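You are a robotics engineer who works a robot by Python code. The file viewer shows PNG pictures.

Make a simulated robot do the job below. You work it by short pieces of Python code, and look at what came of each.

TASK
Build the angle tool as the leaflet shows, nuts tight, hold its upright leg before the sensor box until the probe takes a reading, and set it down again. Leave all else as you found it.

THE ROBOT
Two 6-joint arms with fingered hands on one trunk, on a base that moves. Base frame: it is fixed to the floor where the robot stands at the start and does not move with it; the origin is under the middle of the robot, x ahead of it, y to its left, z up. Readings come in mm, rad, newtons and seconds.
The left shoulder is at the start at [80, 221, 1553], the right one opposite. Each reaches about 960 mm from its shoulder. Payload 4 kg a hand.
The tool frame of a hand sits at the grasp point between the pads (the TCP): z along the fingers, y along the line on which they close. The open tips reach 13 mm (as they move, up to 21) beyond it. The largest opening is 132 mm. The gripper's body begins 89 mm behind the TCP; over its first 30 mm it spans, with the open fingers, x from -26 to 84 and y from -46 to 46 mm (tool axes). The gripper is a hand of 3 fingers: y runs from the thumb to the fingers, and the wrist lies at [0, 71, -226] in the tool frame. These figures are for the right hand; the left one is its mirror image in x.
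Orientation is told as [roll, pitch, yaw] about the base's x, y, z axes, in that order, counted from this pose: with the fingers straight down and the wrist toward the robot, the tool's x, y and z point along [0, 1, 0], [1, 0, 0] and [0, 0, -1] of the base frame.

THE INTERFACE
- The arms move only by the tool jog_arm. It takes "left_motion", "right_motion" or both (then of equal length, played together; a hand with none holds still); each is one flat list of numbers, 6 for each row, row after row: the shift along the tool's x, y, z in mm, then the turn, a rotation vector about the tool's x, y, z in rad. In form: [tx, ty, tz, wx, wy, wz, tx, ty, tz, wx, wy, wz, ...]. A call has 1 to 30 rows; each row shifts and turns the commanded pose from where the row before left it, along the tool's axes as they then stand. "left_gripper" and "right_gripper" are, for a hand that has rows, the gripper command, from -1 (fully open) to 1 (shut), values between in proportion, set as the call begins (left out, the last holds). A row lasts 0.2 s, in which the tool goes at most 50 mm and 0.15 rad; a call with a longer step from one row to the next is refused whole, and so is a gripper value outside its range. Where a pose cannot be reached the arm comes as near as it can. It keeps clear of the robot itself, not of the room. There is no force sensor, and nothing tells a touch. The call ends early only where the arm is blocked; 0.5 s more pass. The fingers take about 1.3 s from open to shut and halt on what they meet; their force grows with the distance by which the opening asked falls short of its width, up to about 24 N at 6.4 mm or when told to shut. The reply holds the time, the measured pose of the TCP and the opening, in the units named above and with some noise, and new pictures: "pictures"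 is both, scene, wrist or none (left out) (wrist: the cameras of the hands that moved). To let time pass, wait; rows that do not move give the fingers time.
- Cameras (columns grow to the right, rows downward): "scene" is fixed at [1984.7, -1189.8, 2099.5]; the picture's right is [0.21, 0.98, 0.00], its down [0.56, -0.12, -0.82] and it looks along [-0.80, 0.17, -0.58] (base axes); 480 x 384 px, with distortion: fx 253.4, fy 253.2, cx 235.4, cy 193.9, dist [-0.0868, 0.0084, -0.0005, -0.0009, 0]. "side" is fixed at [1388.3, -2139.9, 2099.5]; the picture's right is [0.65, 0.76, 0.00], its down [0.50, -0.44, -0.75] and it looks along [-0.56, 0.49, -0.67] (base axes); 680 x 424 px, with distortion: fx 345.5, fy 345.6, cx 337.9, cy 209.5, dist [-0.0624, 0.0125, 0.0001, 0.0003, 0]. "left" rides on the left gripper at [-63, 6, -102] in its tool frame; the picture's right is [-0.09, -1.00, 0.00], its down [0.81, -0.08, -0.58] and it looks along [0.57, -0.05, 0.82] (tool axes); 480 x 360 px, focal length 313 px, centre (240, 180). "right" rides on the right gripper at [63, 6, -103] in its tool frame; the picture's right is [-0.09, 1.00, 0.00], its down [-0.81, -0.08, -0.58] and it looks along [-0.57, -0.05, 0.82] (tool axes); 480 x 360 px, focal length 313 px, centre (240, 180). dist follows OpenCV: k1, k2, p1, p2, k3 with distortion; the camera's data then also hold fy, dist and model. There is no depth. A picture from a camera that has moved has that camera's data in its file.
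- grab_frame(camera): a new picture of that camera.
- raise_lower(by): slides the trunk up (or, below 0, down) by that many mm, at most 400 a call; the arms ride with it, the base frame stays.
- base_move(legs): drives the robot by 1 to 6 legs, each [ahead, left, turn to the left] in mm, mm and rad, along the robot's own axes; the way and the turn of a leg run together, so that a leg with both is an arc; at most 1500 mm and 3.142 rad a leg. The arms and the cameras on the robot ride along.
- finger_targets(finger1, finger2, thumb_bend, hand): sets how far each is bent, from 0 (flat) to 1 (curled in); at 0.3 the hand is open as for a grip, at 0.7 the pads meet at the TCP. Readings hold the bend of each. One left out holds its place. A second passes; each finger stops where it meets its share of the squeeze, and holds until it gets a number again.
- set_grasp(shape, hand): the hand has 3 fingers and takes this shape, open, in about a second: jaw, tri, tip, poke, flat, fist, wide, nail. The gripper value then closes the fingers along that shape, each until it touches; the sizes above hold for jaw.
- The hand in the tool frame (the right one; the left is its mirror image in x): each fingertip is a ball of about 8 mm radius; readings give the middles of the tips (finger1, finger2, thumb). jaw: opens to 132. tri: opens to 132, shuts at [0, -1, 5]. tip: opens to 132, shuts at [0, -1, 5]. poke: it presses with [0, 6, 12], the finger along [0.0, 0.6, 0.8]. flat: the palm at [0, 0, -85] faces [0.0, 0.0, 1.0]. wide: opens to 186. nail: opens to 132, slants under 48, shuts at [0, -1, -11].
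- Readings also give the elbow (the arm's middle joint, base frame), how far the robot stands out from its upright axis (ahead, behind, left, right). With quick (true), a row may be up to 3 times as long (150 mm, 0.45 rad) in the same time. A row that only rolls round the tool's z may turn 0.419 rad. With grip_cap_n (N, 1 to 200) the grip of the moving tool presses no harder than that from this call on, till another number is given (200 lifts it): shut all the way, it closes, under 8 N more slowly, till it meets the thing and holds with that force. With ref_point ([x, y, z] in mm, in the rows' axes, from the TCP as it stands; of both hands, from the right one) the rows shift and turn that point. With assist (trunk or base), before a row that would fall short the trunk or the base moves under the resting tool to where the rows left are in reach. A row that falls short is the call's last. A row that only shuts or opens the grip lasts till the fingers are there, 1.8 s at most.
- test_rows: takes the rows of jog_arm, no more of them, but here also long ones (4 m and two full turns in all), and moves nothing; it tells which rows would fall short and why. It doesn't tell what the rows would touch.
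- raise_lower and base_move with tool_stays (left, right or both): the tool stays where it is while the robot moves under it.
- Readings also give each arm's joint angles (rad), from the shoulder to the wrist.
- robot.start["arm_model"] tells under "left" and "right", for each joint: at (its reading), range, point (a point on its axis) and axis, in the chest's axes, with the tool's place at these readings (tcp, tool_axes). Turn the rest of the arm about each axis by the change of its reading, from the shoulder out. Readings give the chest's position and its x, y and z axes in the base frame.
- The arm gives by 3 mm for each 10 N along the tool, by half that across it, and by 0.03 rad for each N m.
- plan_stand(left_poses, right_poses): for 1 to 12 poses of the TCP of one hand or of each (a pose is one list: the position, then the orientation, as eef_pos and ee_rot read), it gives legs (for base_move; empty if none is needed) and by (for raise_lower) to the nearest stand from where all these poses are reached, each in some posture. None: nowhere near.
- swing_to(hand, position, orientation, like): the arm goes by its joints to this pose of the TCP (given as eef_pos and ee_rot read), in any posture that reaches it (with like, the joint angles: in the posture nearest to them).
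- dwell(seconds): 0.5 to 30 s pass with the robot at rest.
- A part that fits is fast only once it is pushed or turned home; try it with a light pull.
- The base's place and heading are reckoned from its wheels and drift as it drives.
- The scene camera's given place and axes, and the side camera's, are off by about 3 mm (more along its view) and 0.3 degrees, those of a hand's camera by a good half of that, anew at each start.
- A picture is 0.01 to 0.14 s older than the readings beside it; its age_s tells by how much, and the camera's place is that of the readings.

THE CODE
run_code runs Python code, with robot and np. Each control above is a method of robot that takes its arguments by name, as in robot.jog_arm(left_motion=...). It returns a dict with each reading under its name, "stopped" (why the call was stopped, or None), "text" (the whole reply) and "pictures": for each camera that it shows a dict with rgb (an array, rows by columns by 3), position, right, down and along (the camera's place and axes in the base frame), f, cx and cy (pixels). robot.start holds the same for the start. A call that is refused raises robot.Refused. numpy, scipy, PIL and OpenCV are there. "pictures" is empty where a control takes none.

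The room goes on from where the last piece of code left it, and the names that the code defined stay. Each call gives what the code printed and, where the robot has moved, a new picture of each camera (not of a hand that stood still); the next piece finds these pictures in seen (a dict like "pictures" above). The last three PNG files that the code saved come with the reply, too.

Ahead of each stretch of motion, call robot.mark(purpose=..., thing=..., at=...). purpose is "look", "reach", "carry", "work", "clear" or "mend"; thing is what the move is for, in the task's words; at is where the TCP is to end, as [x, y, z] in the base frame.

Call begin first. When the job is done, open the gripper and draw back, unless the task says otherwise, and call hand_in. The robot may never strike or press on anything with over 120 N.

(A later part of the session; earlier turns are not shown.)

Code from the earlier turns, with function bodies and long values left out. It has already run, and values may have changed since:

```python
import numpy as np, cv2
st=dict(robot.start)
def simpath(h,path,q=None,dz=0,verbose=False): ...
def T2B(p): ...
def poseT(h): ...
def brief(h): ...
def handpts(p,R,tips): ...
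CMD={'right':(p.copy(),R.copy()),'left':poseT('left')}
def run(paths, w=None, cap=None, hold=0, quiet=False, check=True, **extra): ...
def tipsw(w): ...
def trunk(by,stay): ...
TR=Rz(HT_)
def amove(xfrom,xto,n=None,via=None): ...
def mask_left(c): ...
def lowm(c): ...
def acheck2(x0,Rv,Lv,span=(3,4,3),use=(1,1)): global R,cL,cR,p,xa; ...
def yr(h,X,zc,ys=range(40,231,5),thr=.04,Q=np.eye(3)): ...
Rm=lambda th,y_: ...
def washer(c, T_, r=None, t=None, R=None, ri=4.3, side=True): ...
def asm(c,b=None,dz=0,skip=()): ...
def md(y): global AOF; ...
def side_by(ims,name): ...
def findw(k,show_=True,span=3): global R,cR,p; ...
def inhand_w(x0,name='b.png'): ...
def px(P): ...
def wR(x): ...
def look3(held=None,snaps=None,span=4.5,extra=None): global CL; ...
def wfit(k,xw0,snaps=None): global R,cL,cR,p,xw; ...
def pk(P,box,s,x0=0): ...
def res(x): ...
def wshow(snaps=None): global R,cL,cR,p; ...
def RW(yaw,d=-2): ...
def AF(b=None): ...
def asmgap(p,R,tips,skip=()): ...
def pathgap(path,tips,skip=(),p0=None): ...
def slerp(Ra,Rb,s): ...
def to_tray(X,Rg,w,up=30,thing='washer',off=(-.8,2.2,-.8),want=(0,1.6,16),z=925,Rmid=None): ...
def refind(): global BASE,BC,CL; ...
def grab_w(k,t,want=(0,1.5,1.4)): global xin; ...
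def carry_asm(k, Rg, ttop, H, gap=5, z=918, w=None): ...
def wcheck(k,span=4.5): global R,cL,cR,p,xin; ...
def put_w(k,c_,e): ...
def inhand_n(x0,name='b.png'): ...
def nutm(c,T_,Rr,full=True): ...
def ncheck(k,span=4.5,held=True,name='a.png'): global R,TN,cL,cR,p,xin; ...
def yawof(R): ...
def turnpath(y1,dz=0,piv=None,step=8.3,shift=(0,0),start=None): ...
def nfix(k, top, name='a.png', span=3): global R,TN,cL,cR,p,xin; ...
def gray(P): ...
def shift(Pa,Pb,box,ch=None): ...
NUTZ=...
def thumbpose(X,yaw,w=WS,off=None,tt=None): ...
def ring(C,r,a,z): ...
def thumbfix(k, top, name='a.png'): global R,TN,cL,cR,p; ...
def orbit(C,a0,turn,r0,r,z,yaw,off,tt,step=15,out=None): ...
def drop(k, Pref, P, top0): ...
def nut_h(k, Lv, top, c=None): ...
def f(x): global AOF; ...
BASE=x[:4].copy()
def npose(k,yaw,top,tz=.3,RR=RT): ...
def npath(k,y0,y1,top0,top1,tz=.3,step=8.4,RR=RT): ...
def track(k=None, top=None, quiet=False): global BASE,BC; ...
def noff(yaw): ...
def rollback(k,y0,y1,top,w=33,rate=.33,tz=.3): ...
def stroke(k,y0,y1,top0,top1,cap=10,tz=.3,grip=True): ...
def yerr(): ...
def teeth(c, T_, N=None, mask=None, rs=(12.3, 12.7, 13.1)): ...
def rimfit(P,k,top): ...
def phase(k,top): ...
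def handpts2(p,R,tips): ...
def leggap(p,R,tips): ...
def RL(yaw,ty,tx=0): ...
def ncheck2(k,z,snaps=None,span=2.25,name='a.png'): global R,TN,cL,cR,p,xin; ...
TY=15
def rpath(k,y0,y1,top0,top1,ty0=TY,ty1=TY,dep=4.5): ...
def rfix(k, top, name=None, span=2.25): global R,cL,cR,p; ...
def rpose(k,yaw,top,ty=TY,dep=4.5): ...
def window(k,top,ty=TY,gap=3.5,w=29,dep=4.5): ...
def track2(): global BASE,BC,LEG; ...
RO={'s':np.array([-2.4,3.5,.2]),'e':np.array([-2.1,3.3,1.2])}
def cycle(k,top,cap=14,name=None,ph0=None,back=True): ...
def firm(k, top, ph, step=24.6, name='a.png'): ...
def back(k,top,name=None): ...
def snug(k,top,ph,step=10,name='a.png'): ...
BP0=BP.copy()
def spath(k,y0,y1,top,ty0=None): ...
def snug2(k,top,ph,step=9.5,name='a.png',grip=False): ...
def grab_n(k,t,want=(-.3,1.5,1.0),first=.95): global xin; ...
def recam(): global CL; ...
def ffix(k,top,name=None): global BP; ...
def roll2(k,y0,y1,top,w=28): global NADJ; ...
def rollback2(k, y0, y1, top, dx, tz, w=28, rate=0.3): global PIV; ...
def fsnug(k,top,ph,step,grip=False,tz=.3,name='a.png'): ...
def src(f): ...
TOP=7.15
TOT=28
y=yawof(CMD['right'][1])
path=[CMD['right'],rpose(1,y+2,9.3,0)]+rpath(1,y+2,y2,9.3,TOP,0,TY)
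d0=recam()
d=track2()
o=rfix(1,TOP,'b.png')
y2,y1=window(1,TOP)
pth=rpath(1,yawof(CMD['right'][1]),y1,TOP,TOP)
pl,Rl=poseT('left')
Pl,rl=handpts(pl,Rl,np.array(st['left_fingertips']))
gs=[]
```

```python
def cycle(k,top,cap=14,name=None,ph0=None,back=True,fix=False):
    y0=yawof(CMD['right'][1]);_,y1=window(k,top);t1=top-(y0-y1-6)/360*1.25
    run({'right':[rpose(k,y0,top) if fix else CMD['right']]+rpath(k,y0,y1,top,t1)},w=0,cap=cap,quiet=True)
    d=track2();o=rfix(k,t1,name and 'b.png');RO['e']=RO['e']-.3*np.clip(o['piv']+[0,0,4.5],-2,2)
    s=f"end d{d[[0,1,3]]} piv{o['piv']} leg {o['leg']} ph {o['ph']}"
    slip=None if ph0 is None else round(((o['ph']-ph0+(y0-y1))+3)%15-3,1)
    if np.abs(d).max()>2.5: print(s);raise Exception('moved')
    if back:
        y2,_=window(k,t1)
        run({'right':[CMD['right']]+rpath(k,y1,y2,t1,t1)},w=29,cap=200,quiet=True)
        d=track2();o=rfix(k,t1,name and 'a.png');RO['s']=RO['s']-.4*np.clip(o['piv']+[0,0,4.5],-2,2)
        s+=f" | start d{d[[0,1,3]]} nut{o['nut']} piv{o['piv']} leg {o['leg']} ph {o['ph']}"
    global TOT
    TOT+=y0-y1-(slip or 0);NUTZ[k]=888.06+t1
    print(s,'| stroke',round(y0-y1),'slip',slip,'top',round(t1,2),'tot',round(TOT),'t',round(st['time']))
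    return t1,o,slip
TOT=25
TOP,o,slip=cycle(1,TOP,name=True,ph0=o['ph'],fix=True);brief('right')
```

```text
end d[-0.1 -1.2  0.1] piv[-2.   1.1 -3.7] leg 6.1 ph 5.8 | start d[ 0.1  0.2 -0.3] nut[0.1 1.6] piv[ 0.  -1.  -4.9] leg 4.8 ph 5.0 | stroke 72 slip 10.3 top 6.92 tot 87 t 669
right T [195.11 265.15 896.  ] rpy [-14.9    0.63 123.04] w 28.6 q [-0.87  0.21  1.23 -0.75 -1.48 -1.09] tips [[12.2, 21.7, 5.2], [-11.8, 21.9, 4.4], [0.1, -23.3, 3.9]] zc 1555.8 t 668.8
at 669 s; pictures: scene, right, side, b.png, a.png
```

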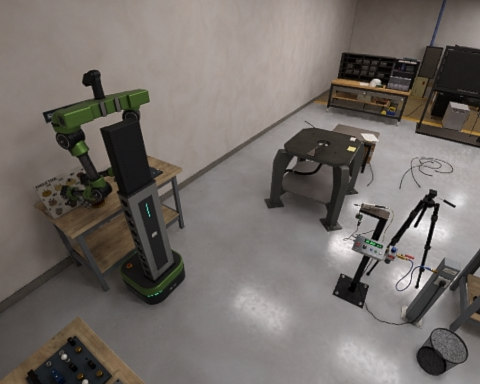

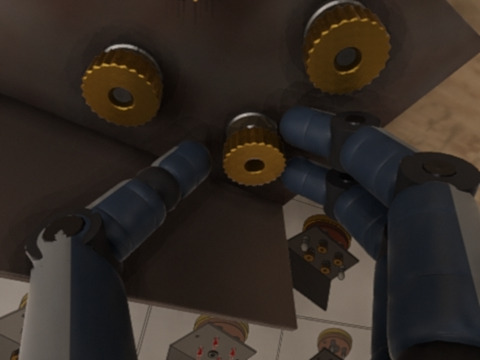

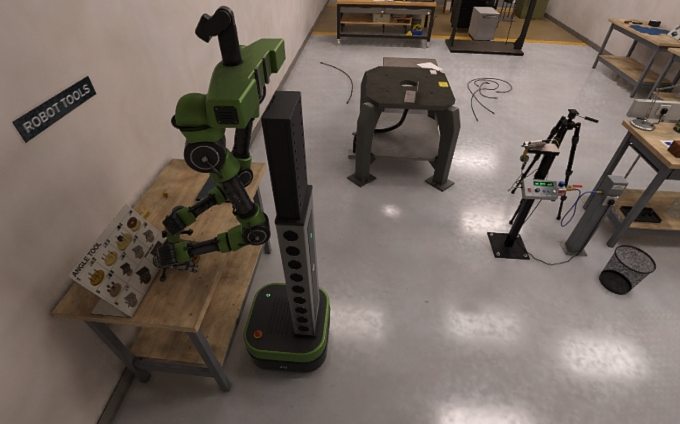

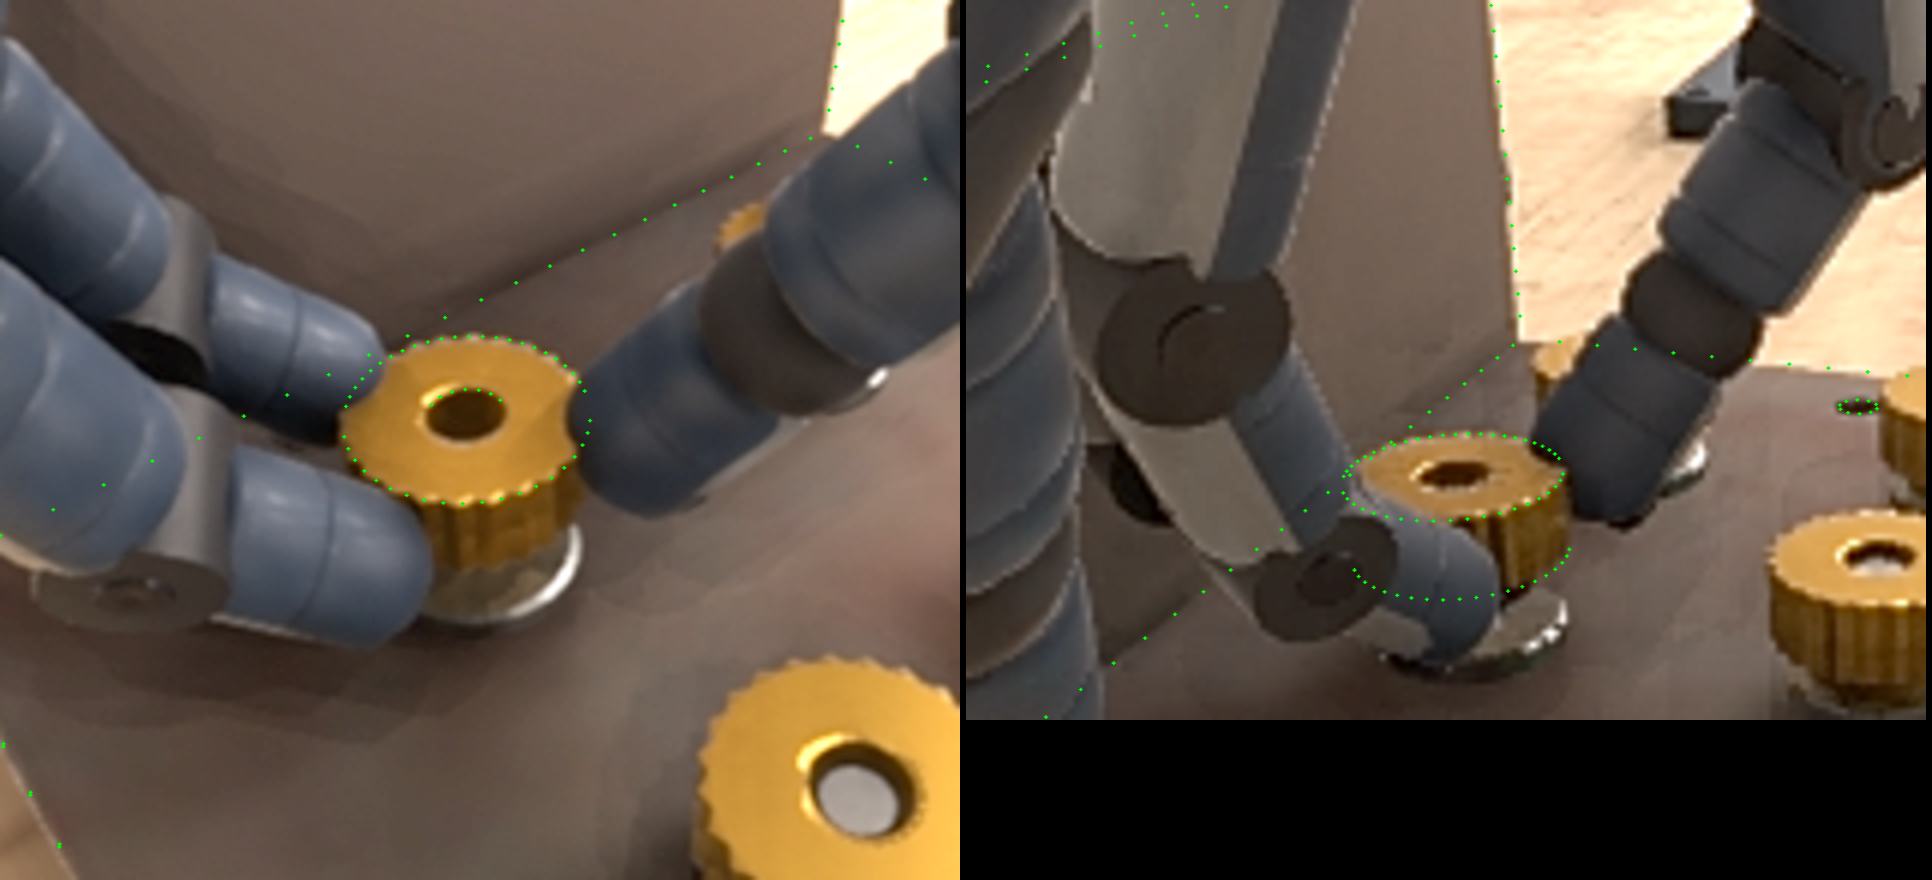

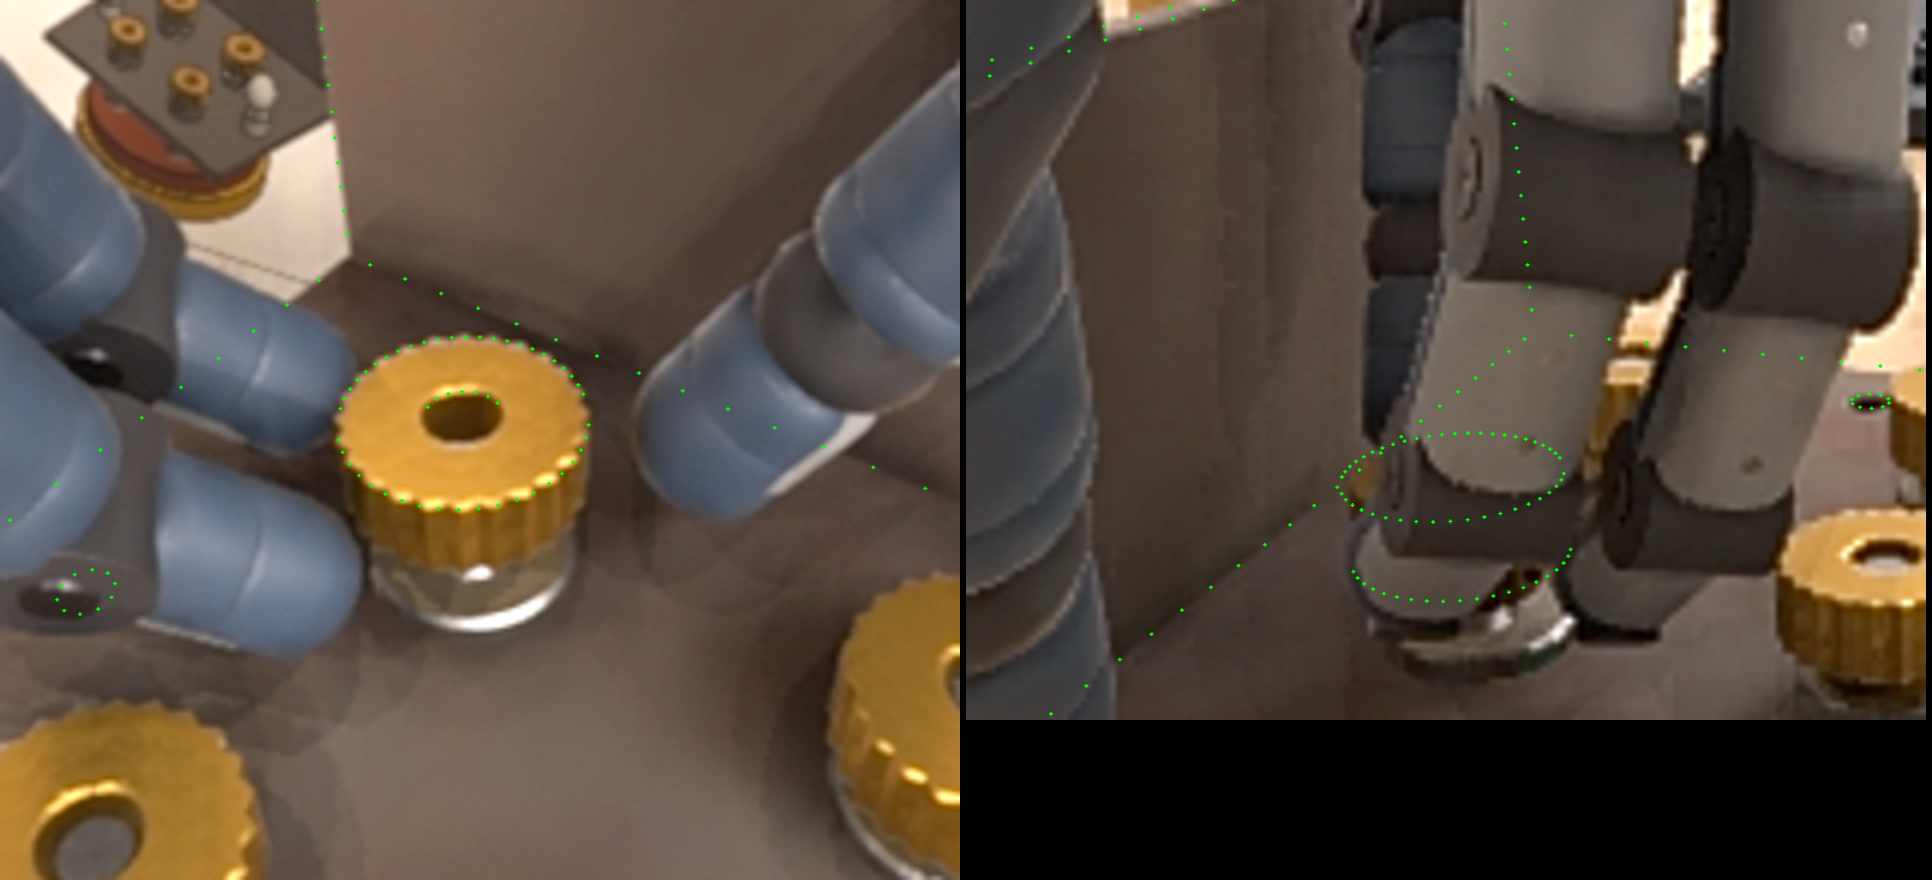

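```python
RO['e']=RO['e']+[.8,-.5,-.3];RO['s']=RO['s']+[0,.5,0]
def cyc_h(k,top,ph0,cap=14,name=None):
    t1,o,slip=cycle(k,top,cap=cap,name=name,ph0=ph0,back=False)
    x_,q_=nut_h(k,track(quiet=True)[2],t1);print('   height by left cam',x_,q_)
    y1=yawof(CMD['right'][1]);y2,_=window(k,t1)
    run({'right':[CMD['right']]+rpath(k,y1,y2,t1,t1)},w=29,cap=200,quiet=True)
    d=track2();o=rfix(k,t1,name and 'a.png');RO['s']=RO['s']-.4*np.clip(o['piv']+[0,0,4.5],-2,2)
    print(f"   start d{d[[0,1,3]]} nut{o['nut']} piv{o['piv']} br{o['br']} leg {o['leg']} ph {o['ph']}");return t1,o,slip
for i in range(4): TOP,o,slip=cyc_h(1,TOP,o['ph'],name=(i==3) or None)
```

```text
end d[ 0.2 -1.1  0.2] piv[-1.   0.7 -4. ] leg 6.4 ph 10.8 | stroke 72 slip 3.0 top 6.69 tot 156 t 672
   height by left cam [-0.04  6.69] (0.22, 45)
   start d[-0.1  0.8 -0.4] nut[0.1 1.6] piv[-0.3 -0.2 -4.9] br[23.7 24.3 24.8] leg 4.4 ph 9.3
end d[ 0.7 -0.2 -0.1] piv[-1.6  0.5 -4. ] leg 6.5 ph 4.1 | stroke 72 slip 7.0 top 6.46 tot 221 t 678
   height by left cam [0.34 6.43] (0.23, 47)
   start d[ 0.3  1.1 -0.6] nut[-1.   1.2] piv[-1.5 -0.3 -3.8] br[24.7 23.7 24.4] leg 6.7 ph 2.3
end d[ 0.6 -0.2 -0.1] piv[-1.2  0.5 -4.2] leg 6.1 ph 9.8 | stroke 72 slip 4.9 top 6.23 tot 289 t 685
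   height by left cam [0.13 6.15] (0.22, 45)
   start d[ 0.   0.5 -0.8] nut[-1.1  1.2] piv[ 0.3  0.4 -4.6] br[23.7 22.9 25.1] leg 4.9 ph 8.8
end d[ 0.9 -0.8 -0.2] piv[-0.1  0.1 -4.6] leg 5.7 ph 0.5 | stroke 73 slip 4.2 top 6.0 tot 357 t 691
   height by left cam [-0.19  5.77] (0.2, 45)
   start d[-0.3  1.1 -0.5] nut[0.2 1.7] piv[ 0.2 -0.1 -4.8] br[24.  23.6 26.2] leg 4.2 ph 14.9
at 694 s; pictures: scene, side, b.png, a.png
```

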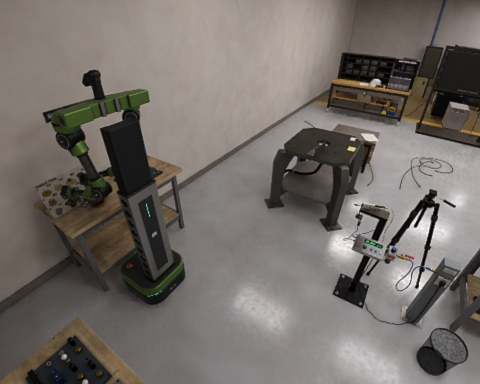

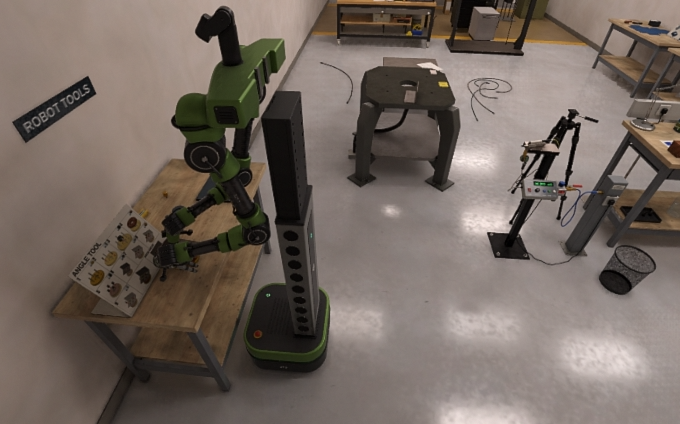

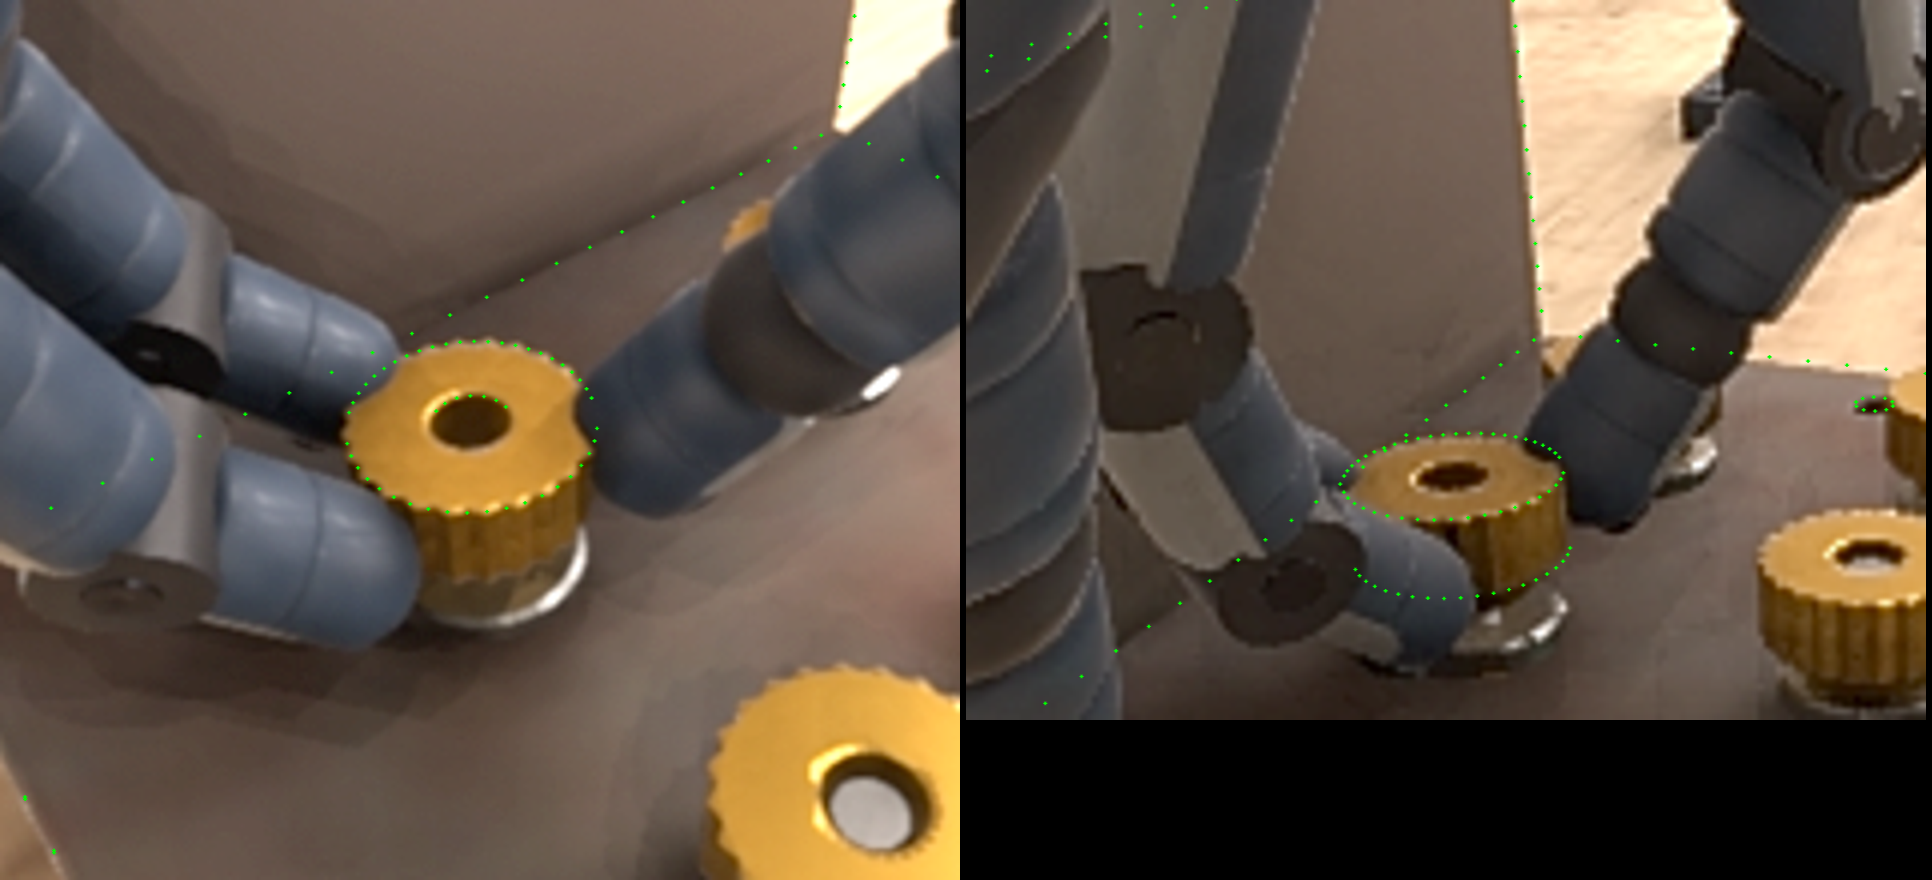

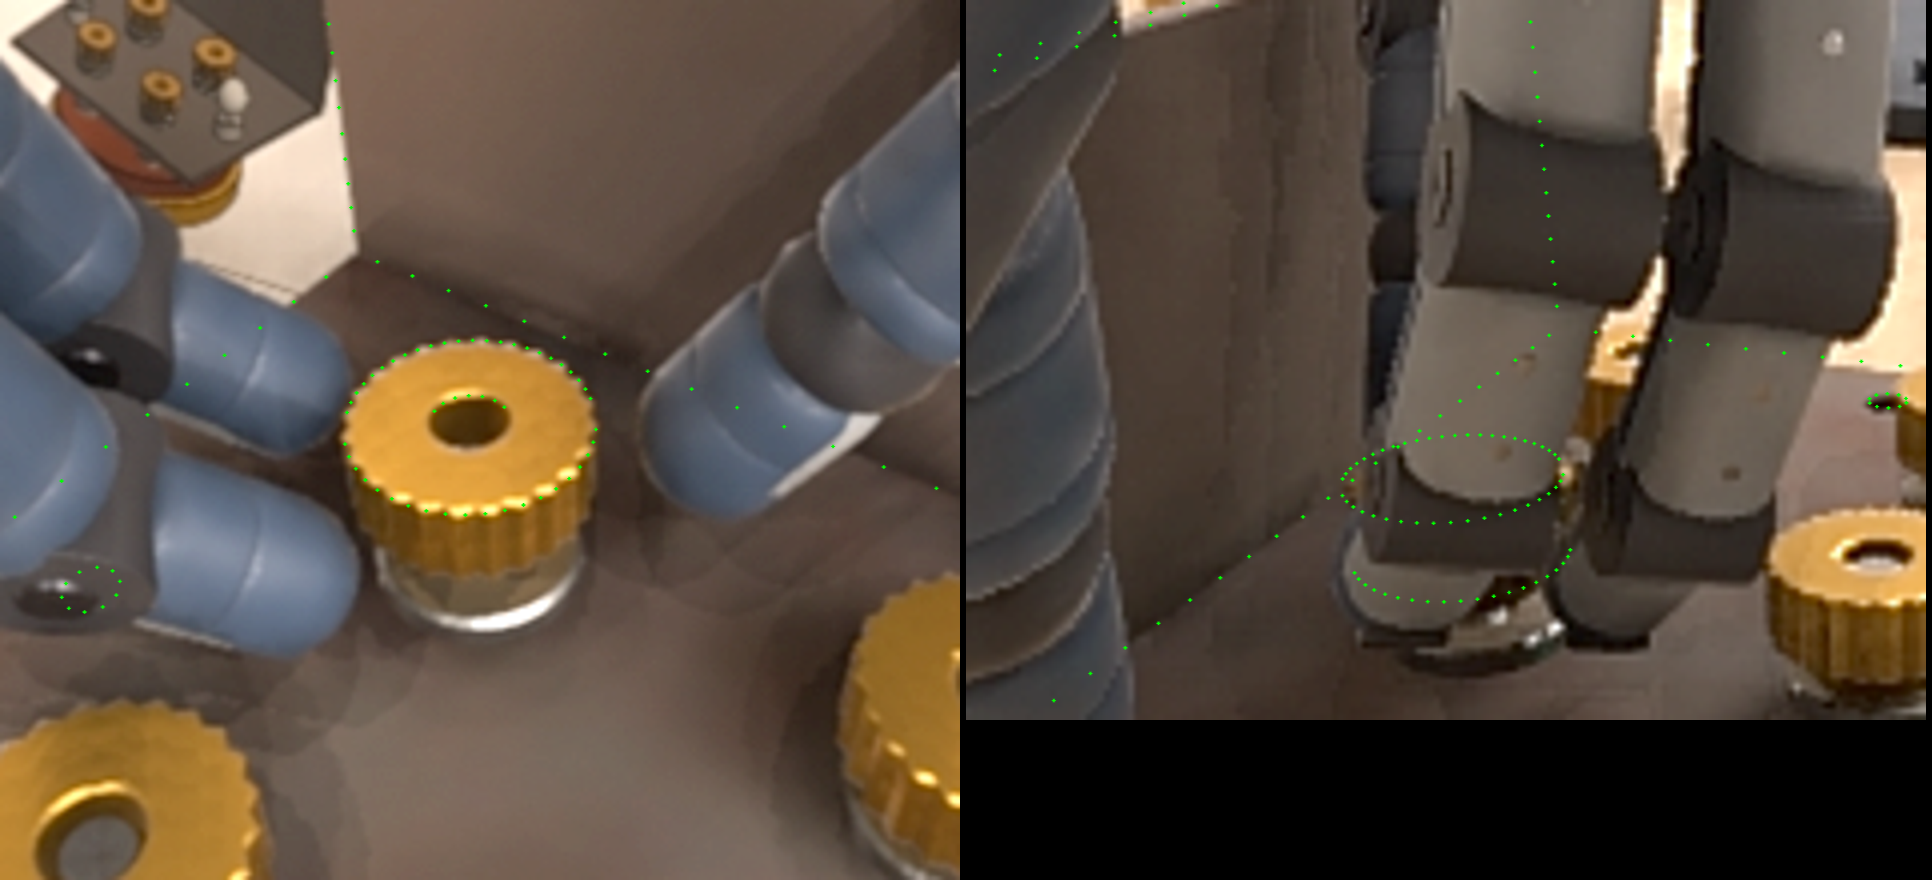

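```python
print(BASE,RO)
for i in range(3):
    TOP,o,slip=cyc_h(1,TOP,o['ph'],cap=12);print('      ',BASE,RO['s'],RO['e'])
```

```text
[169.2  240.6  834.06 -98.22] {'s': array([-2.64,  5.47,  2.29]), 'e': array([-0.53,  2.68,  1.75])}
end d[ 0.4 -0.6 -0.1] piv[-0.2  0.6 -4.1] leg 6.0 ph 6.9 | stroke 72 slip 4.4 top 5.77 tot 425 t 698
   height by left cam [-0.01  5.63] (0.21, 47)
   start d[-0.7  1.  -0.2] nut[0.1 1.7] piv[ 0.7  0.5 -4.6] br[23.9 23.8 24.2] leg 3.9 ph 6.4
       [169.79 240.38 834.06 -98.8 ] [-2.92  5.27  2.33] [-0.47  2.5   1.63]
end d[ 0.7 -0.6  0.1] piv[ 0.1  0.2 -4.2] leg 5.4 ph 13.3 | stroke 73 slip 4.4 top 5.54 tot 493 t 704
   height by left cam [0.07 5.27] (0.21, 46)
   start d[-0.5  1.1 -0.6] nut[0.1 1.6] piv[ 0.6  0.1 -4.4] br[23.8 23.7 25.2] leg 4.9 ph 12.0
       [170.17 240.12 834.06 -99.11] [-3.16  5.23  2.29] [-0.5   2.44  1.54]
end d[ 0.3 -0.2  0.2] piv[-0.1  0.4 -3.9] leg 5.5 ph 4.8 | stroke 72 slip 5.1 top 5.31 tot 560 t 710
   height by left cam [0.75 5.17] (0.24, 45)
   start d[ 0.2  0.6 -1.1] nut[0.  1.7] piv[-1.  -0.1 -4.6] br[24.7 23.  24.8] leg 5.4 ph 4.2
       [170.57 240.17 834.06 -99.6 ] [-2.76  5.27  2.33] [-0.47  2.32  1.36]
at 714 s; pictures: scene, side
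```

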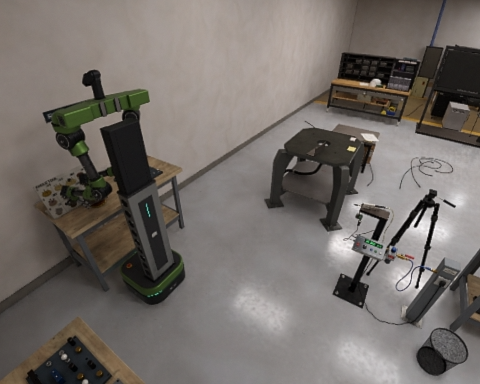

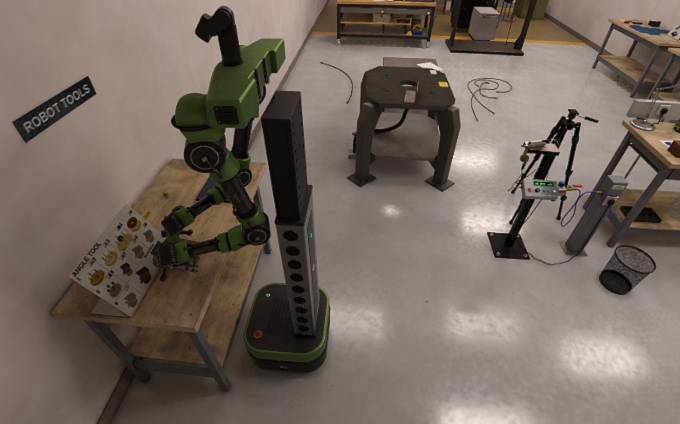

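```python
for i in range(3):
    RO['e']=np.array([-2.0,3.1,1.4])
    TOP,o,slip=cyc_h(1,TOP,o['ph'],cap=12);print('      ',BASE,RO['s'],RO['e'])
```

```text
end d[ 0.3 -0.8  0.1] piv[-2.   1.1 -4.2] leg 7.5 ph 14.8 | stroke 73 slip 8.2 top 5.08 tot 625 t 717
   height by left cam [0.68 5.04] (0.3, 47)
   start d[ 0.3  0.9 -1.3] nut[0.1 1.7] piv[-0.5  0.8 -4.7] br[23.6 23.6 25. ] leg 4.7 ph 14.3
       [ 171.03  239.63  834.06 -100.22] [-2.56  4.95  2.41] [-1.4   2.77  1.31]
end d[ 0.7 -0.9  0.2] piv[-0.9  0.7 -3.9] leg 6.3 ph 7.4 | stroke 73 slip 5.8 top 4.85 tot 692 t 723
   height by left cam [0.87 4.9 ] (0.29, 48)
   start d[ 0.5  1.4 -1.3] nut[0.1 1.7] piv[-0.7 -0.4 -4.7] br[23.9 24.  25.9] leg 4.0 ph 6.0
       [ 171.02  239.36  834.06 -100.27] [-2.28  5.11  2.49] [-1.73  2.89  1.22]
end d[ 1.3 -0.1  0.2] piv[-1.6  0.5 -4.3] leg 6.7 ph 14.4 | stroke 73 slip 6.6 top 4.61 tot 758 t 729
   height by left cam [-0.2   4.33] (0.29, 46)
   start d[-0.9  0.7 -0.7] nut[0.1 1.7] piv[ 1.  -0.5 -4.5] br[22.  22.4 27.1] leg 3.5 ph 14.0
       [ 171.77  239.45  834.06 -100.52] [-2.68  5.31  2.49] [-1.52  2.95  1.34]
at 732 s; pictures: scene, right, side
```

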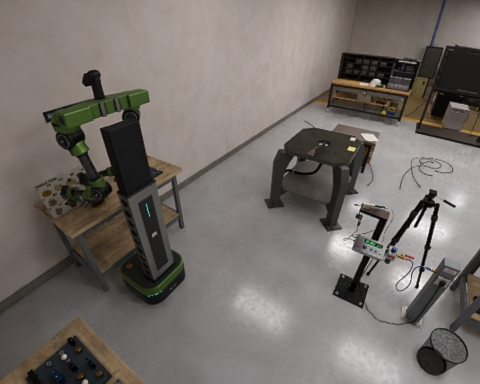

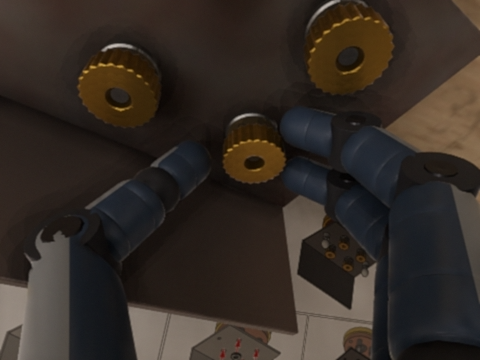

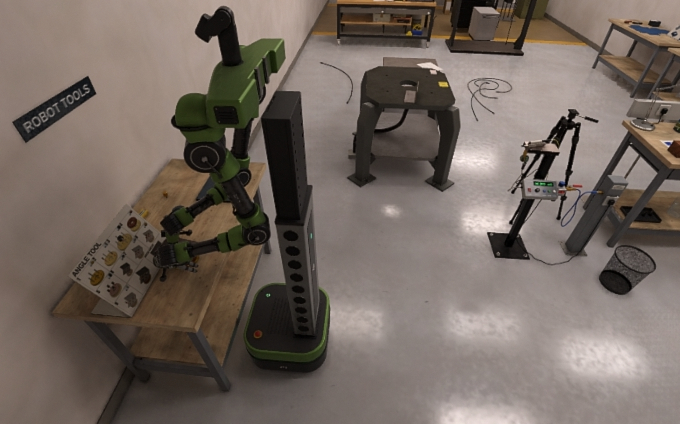

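```python
for i in range(4):
    RO['e']=np.array([-1.7,3.0,1.3])
    TOP,o,slip=cyc_h(1,TOP,o['ph'],cap=12);print('      ',BASE,RO['s'])
y2,y1=window(1,TOP);print(simpath('right',[(T2B(a),TR@b) for a,b in rpath(1,y2,y1,TOP,TOP)]))
```

```text
end d[ 0.5 -0.3  0.3] piv[-0.6  0.2 -4. ] leg 5.1 ph 7.5 | stroke 72 slip 5.8 top 4.38 tot 825 t 735
   height by left cam [0.04 4.13] (0.22, 48)
   start d[-0.8  0.8 -0.7] nut[0.2 1.7] piv[ 1.  -0.5 -3.9] br[23.  22.9 25.3] leg 3.3 ph 6.6
       [ 171.82  239.47  834.06 -100.57] [-3.08  5.51  2.25]
end d[ 0.4 -0.4  0.4] piv[-0.4  0.2 -3.6] leg 4.9 ph 14.0 | stroke 72 slip 4.7 top 4.15 tot 892 t 742
   height by left cam [0.18 3.72] (0.19, 45)
   start d[-0.9  0.6 -0.7] nut[-1.1 -0. ] piv[-0.3  0.  -4.2] br[25.1 23.3 25.5] leg 5.6 ph 14.1
       [ 171.7   239.3   834.06 -100.61] [-2.96  5.51  2.13]
end d[ 0.8 -0.2  0.4] piv[-1.2  0.1 -3.7] leg 6.3 ph 6.6 | stroke 72 slip 4.8 top 3.92 tot 960 t 748
   height by left cam [-0.15  3.58] (0.17, 49)
   start d[-0.9  0.7 -0.6] nut[0.1 1.7] piv[ 0.2  0.2 -5.4] br[23.3 23.9 26. ] leg 3.6 ph 6.3
       [ 171.97  239.37  834.06 -100.63] [-3.04  5.43  2.49]
end d[ 0.6 -0.4  0.2] piv[-0.8  0.5 -4.3] leg 5.9 ph 13.7 | stroke 72 slip 4.6 top 3.69 tot 1027 t 755
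   height by left cam [0.83 3.62] (0.21, 48)
   start d[ 0.5  0.7 -1.5] nut[-0.5  1.3] piv[-2.8  0.1 -4. ] br[26.7 23.  24.2] leg 6.6 ph 13.4
       [ 171.82  239.26  834.06 -100.83] [-2.24  5.39  2.29]
([np.float64(0.43), np.float64(0.35), np.float64(0.29), np.float64(0.23), np.float64(0.19), np.float64(0.16), np.float64(0.14), np.float64(0.15), np.float64(0.19)], array([-0.8 ,  0.71,  0.  ,  0.41, -0.22, -1.82,  0.1 ]))
at 758 s; pictures: scene, side
```

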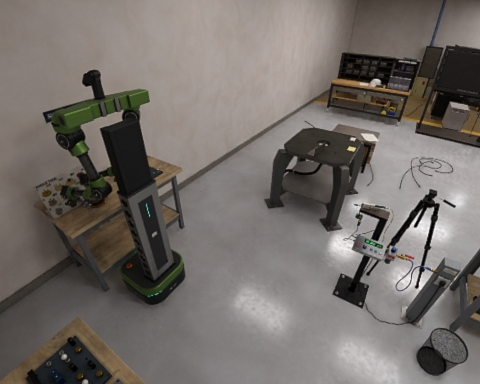

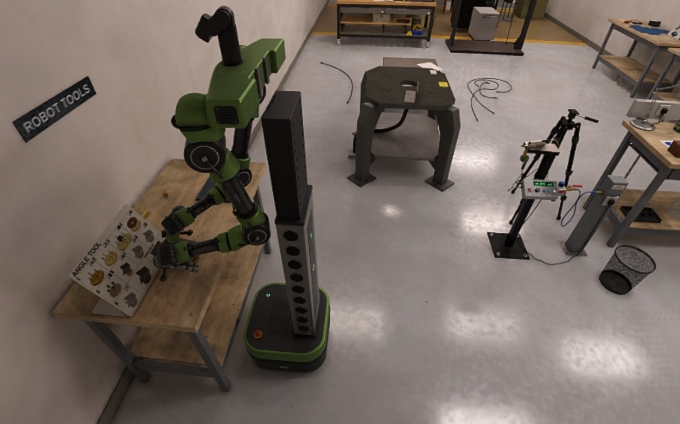

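```python
def cyc_h(k,top,o,cap=12,name=None):
    e=o['piv']+[0,0,4.5];fix=np.abs(e[:2]).max()>1.4
    if fix:
        p0,R0_=CMD['right'];y0=yawof(R0_);run({'right':[(p0-e*[.75,.75,0],R0_)]},w=0,cap=cap,quiet=True) if False else None
    t1,o,slip=cycle(k,top,cap=cap,name=name,ph0=o['ph'],back=False,fix=fix)
    x_,q_=nut_h(k,track(quiet=True)[2],t1);print('   height by left cam',x_,q_)
    y1=yawof(CMD['right'][1]);y2,_=window(k,t1)
    run({'right':[CMD['right']]+rpath(k,y1,y2,t1,t1)},w=29,cap=200,quiet=True)
    d=track2();o=rfix(k,t1,name and 'a.png');RO['s']=RO['s']-.3*np.clip(o['piv']+[0,0,4.5],-2,2)
    print(f"   start d{d[[0,1,3]]} nut{o['nut']} piv{o['piv']} br{o['br']} leg {o['leg']} ph {o['ph']}");return t1,o,slip
o=rfix(1,TOP);print(o)
for i in range(4):
    RO['e']=np.array([-1.7,3.0,1.2])
    TOP,o,slip=cyc_h(1,TOP,o,cap=12,name=(i==3) or None);print('      ',BASE,RO['s'])
    if slip>8.5: break
```

```text
{'nut': array([-0.5,  1.3]), 'piv': array([-2.8,  0.1, -4.1]), 'off': array([-0.3,  4.2,  2. ]), 'bz': array([-8.5, -1.7, -3.3]), 'br': array([26.7, 23. , 24.2]), 'leg': 6.6, 'ph': 13.4, 's': 0.54, 'yaw': 120.0}
end d[-0.1 -0.1  0.7] piv[-0.9  0.6 -4.6] leg 6.7 ph 10.7 | stroke 73 slip 10.6 top 3.46 tot 1090 t 761
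   height by left cam [0.96 3.42] (0.25, 46)
   start d[ 0.3  0.5 -1.3] nut[-0.4  1.2] piv[-0.8  0.8 -3.6] br[24.1 24.  24.4] leg 6.0 ph 10.1
       [ 171.92  239.29  834.06 -100.94] [-2.    5.15  2.02]
at 764 s; pictures: scene, side
```

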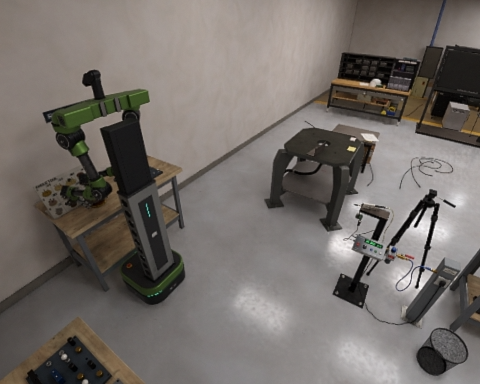

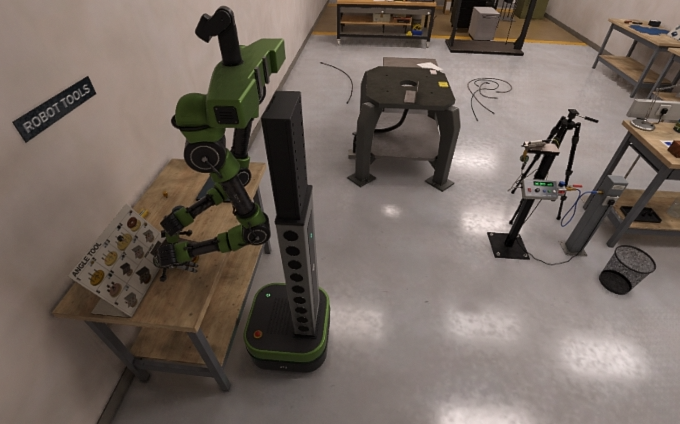

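```python
for i in range(3):
    RO['e']=np.array([-1.7,3.0,1.2])
    TOP,o,slip=cyc_h(1,TOP,o,cap=12,name=(i==2) or None);print('      ',BASE,RO['s'])
    if slip>8.5 or slip<1: break
```

```text
end d[ 0.8 -0.9  0.2] piv[ 0.2 -0.2 -4.3] leg 6.5 ph 4.2 | stroke 73 slip 6.6 top 3.23 tot 1156 t 767
   height by left cam [0.89 3.27] (0.26, 45)
   start d[ 0.5  1.  -1.3] nut[-0.8  1.2] piv[-0.5 -0.1 -4.1] br[24.9 23.3 24.5] leg 5.4 ph 3.2
       [ 171.84  238.89  834.06 -100.97] [-1.85  5.18  1.9 ]
end d[ 0.9 -0.6  0.2] piv[-0.5  0.4 -3.7] leg 6.2 ph 9.4 | stroke 73 slip 4.4 top 2.99 tot 1225 t 773
   height by left cam [0.16 2.7 ] (0.22, 47)
   start d[-1.3  1.3 -0.1] nut[0.2 1.6] piv[ 1.3 -0.4 -4.3] br[22.6 24.  27.2] leg 3.2 ph 8.5
       [ 171.91  238.72  834.06 -100.81] [-2.24  5.3   1.84]
end d[-0.1 -0.3  0.5] piv[-0.5 -0.1 -4.2] leg 5.4 ph 0.9 | stroke 72 slip 4.4 top 2.76 tot 1292 t 779
   height by left cam [1.17 2.62] (0.22, 51)
   start d[ 0.4  0.9 -1.2] nut[0.1 1.7] piv[ 0.3  0.6 -5.5] br[24.8 23.8 24.6] leg 4.3 ph 0.7
       [ 172.04  238.71  834.06 -101.  ] [-2.33  5.12  2.14]
at 783 s; pictures: scene, side, b.png, a.png
```

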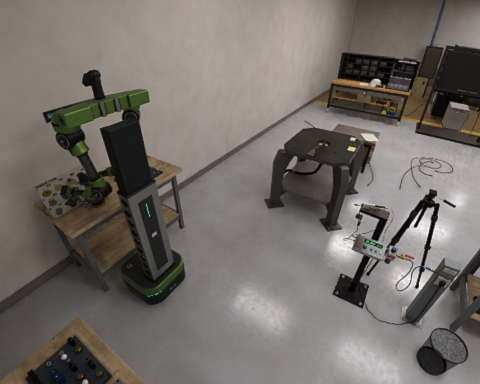

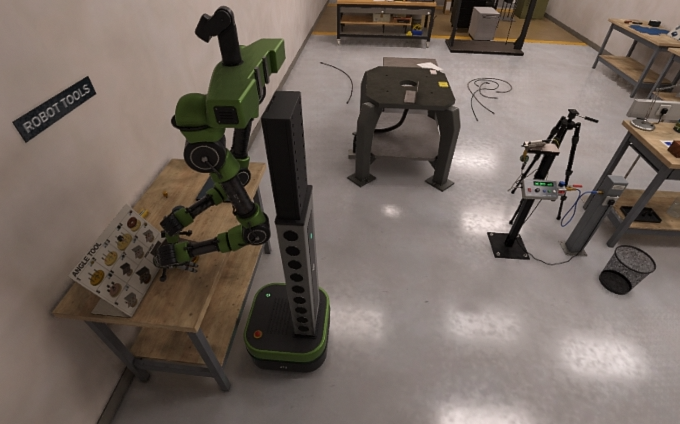

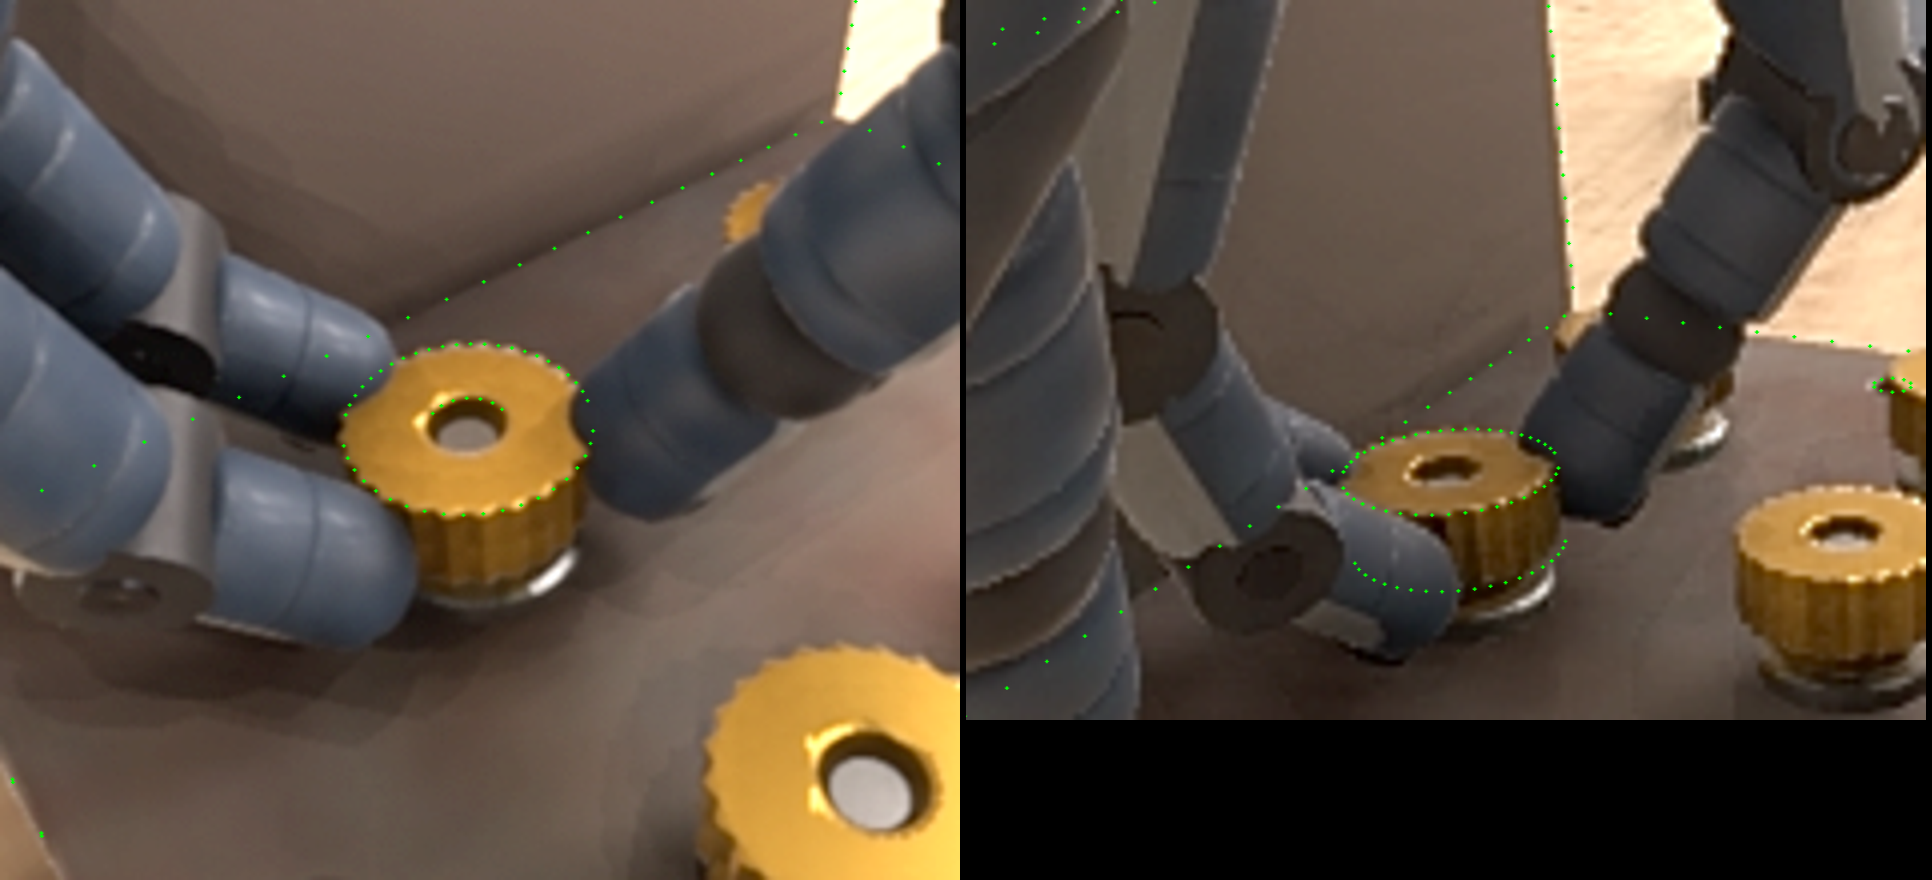

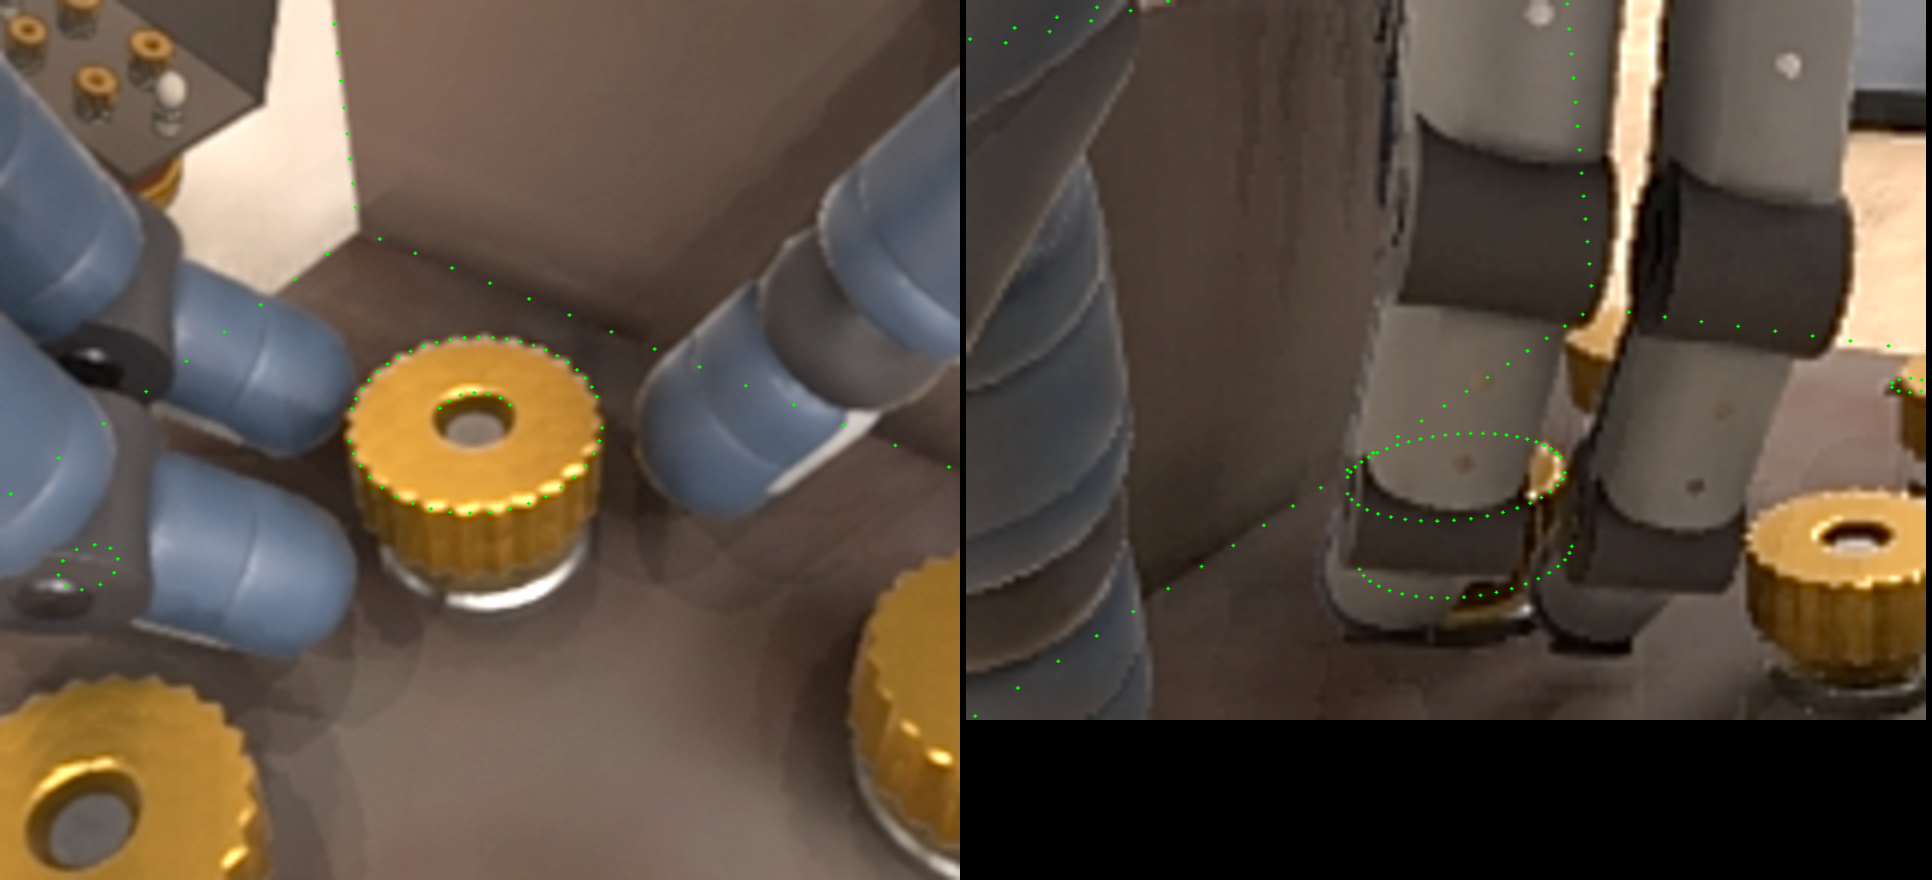

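```python
BP=BP0+[2,0,0];RO['e']=np.array([-1.7,3.0,1.2])
y2,y1=window(1,TOP);y=yawof(CMD['right'][1]);print(y,y2,y1)
run({'right':[rpose(1,y2,TOP)]},quiet=True)
o=rfix(1,TOP);print(o)
if np.abs(o['piv'][:2]).max()<1.5:
    stop,o,tot=firm(1,TOP-.1,o['ph'],step=23);TOT+=tot;TOP-=tot/360*1.25;print(stop,TOT,TOP)
brief('right')
```

```text
119.49912233324963 116.99910157557603 48.999101575576034
{'nut': array([0.1, 1.7]), 'piv': array([ 1.2,  0.4, -5.1]), 'off': array([-3.6,  2.9,  2.7]), 'bz': array([-8. , -2. , -3.9]), 'br': array([23.2, 24.9, 25.2]), 'leg': 3.8, 'ph': 0.7, 's': 0.53, 'yaw': 116.4}
yaw 94 d [-1.  -0.   0.2] piv [-0.1 -0.3 -4.2] bz [-7.5 -0.8 -1.5] leg 22.5 ph 8.7 0.43 slip 1.0 wind -2.0 yerr -0.3
yaw 71 d [-0.3 -0.1  0. ] piv [ 0.3 -0.5 -4.5] bz [-7.8 -1.3 -1.7] leg 16.3 ph 1.9 0.6 slip 1.2 wind -2.8 yerr -0.44
yaw 49 d [0.2 0.1 0.5] piv [ 0.6 -1.4 -5.6] bz [-9.  -2.3 -2.8] leg 5.3 ph 10.6 0.69 slip 0.7 wind -2.8 yerr -0.39
False 1357.3255124359296 2.538453081819689
right T [203.01 261.09 890.8 ] rpy [-15.64   0.29  48.61] w 17.1 q [-0.81  0.67  0.47 -0.24 -1.85  0.08] tips [[12.3, 17.9, 5.0], [-11.9, 15.1, 4.9], [-0.2, -16.2, 2.4]] zc 1555.3 t 787.7
at 788 s; pictures: scene, right, side, a.png
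```

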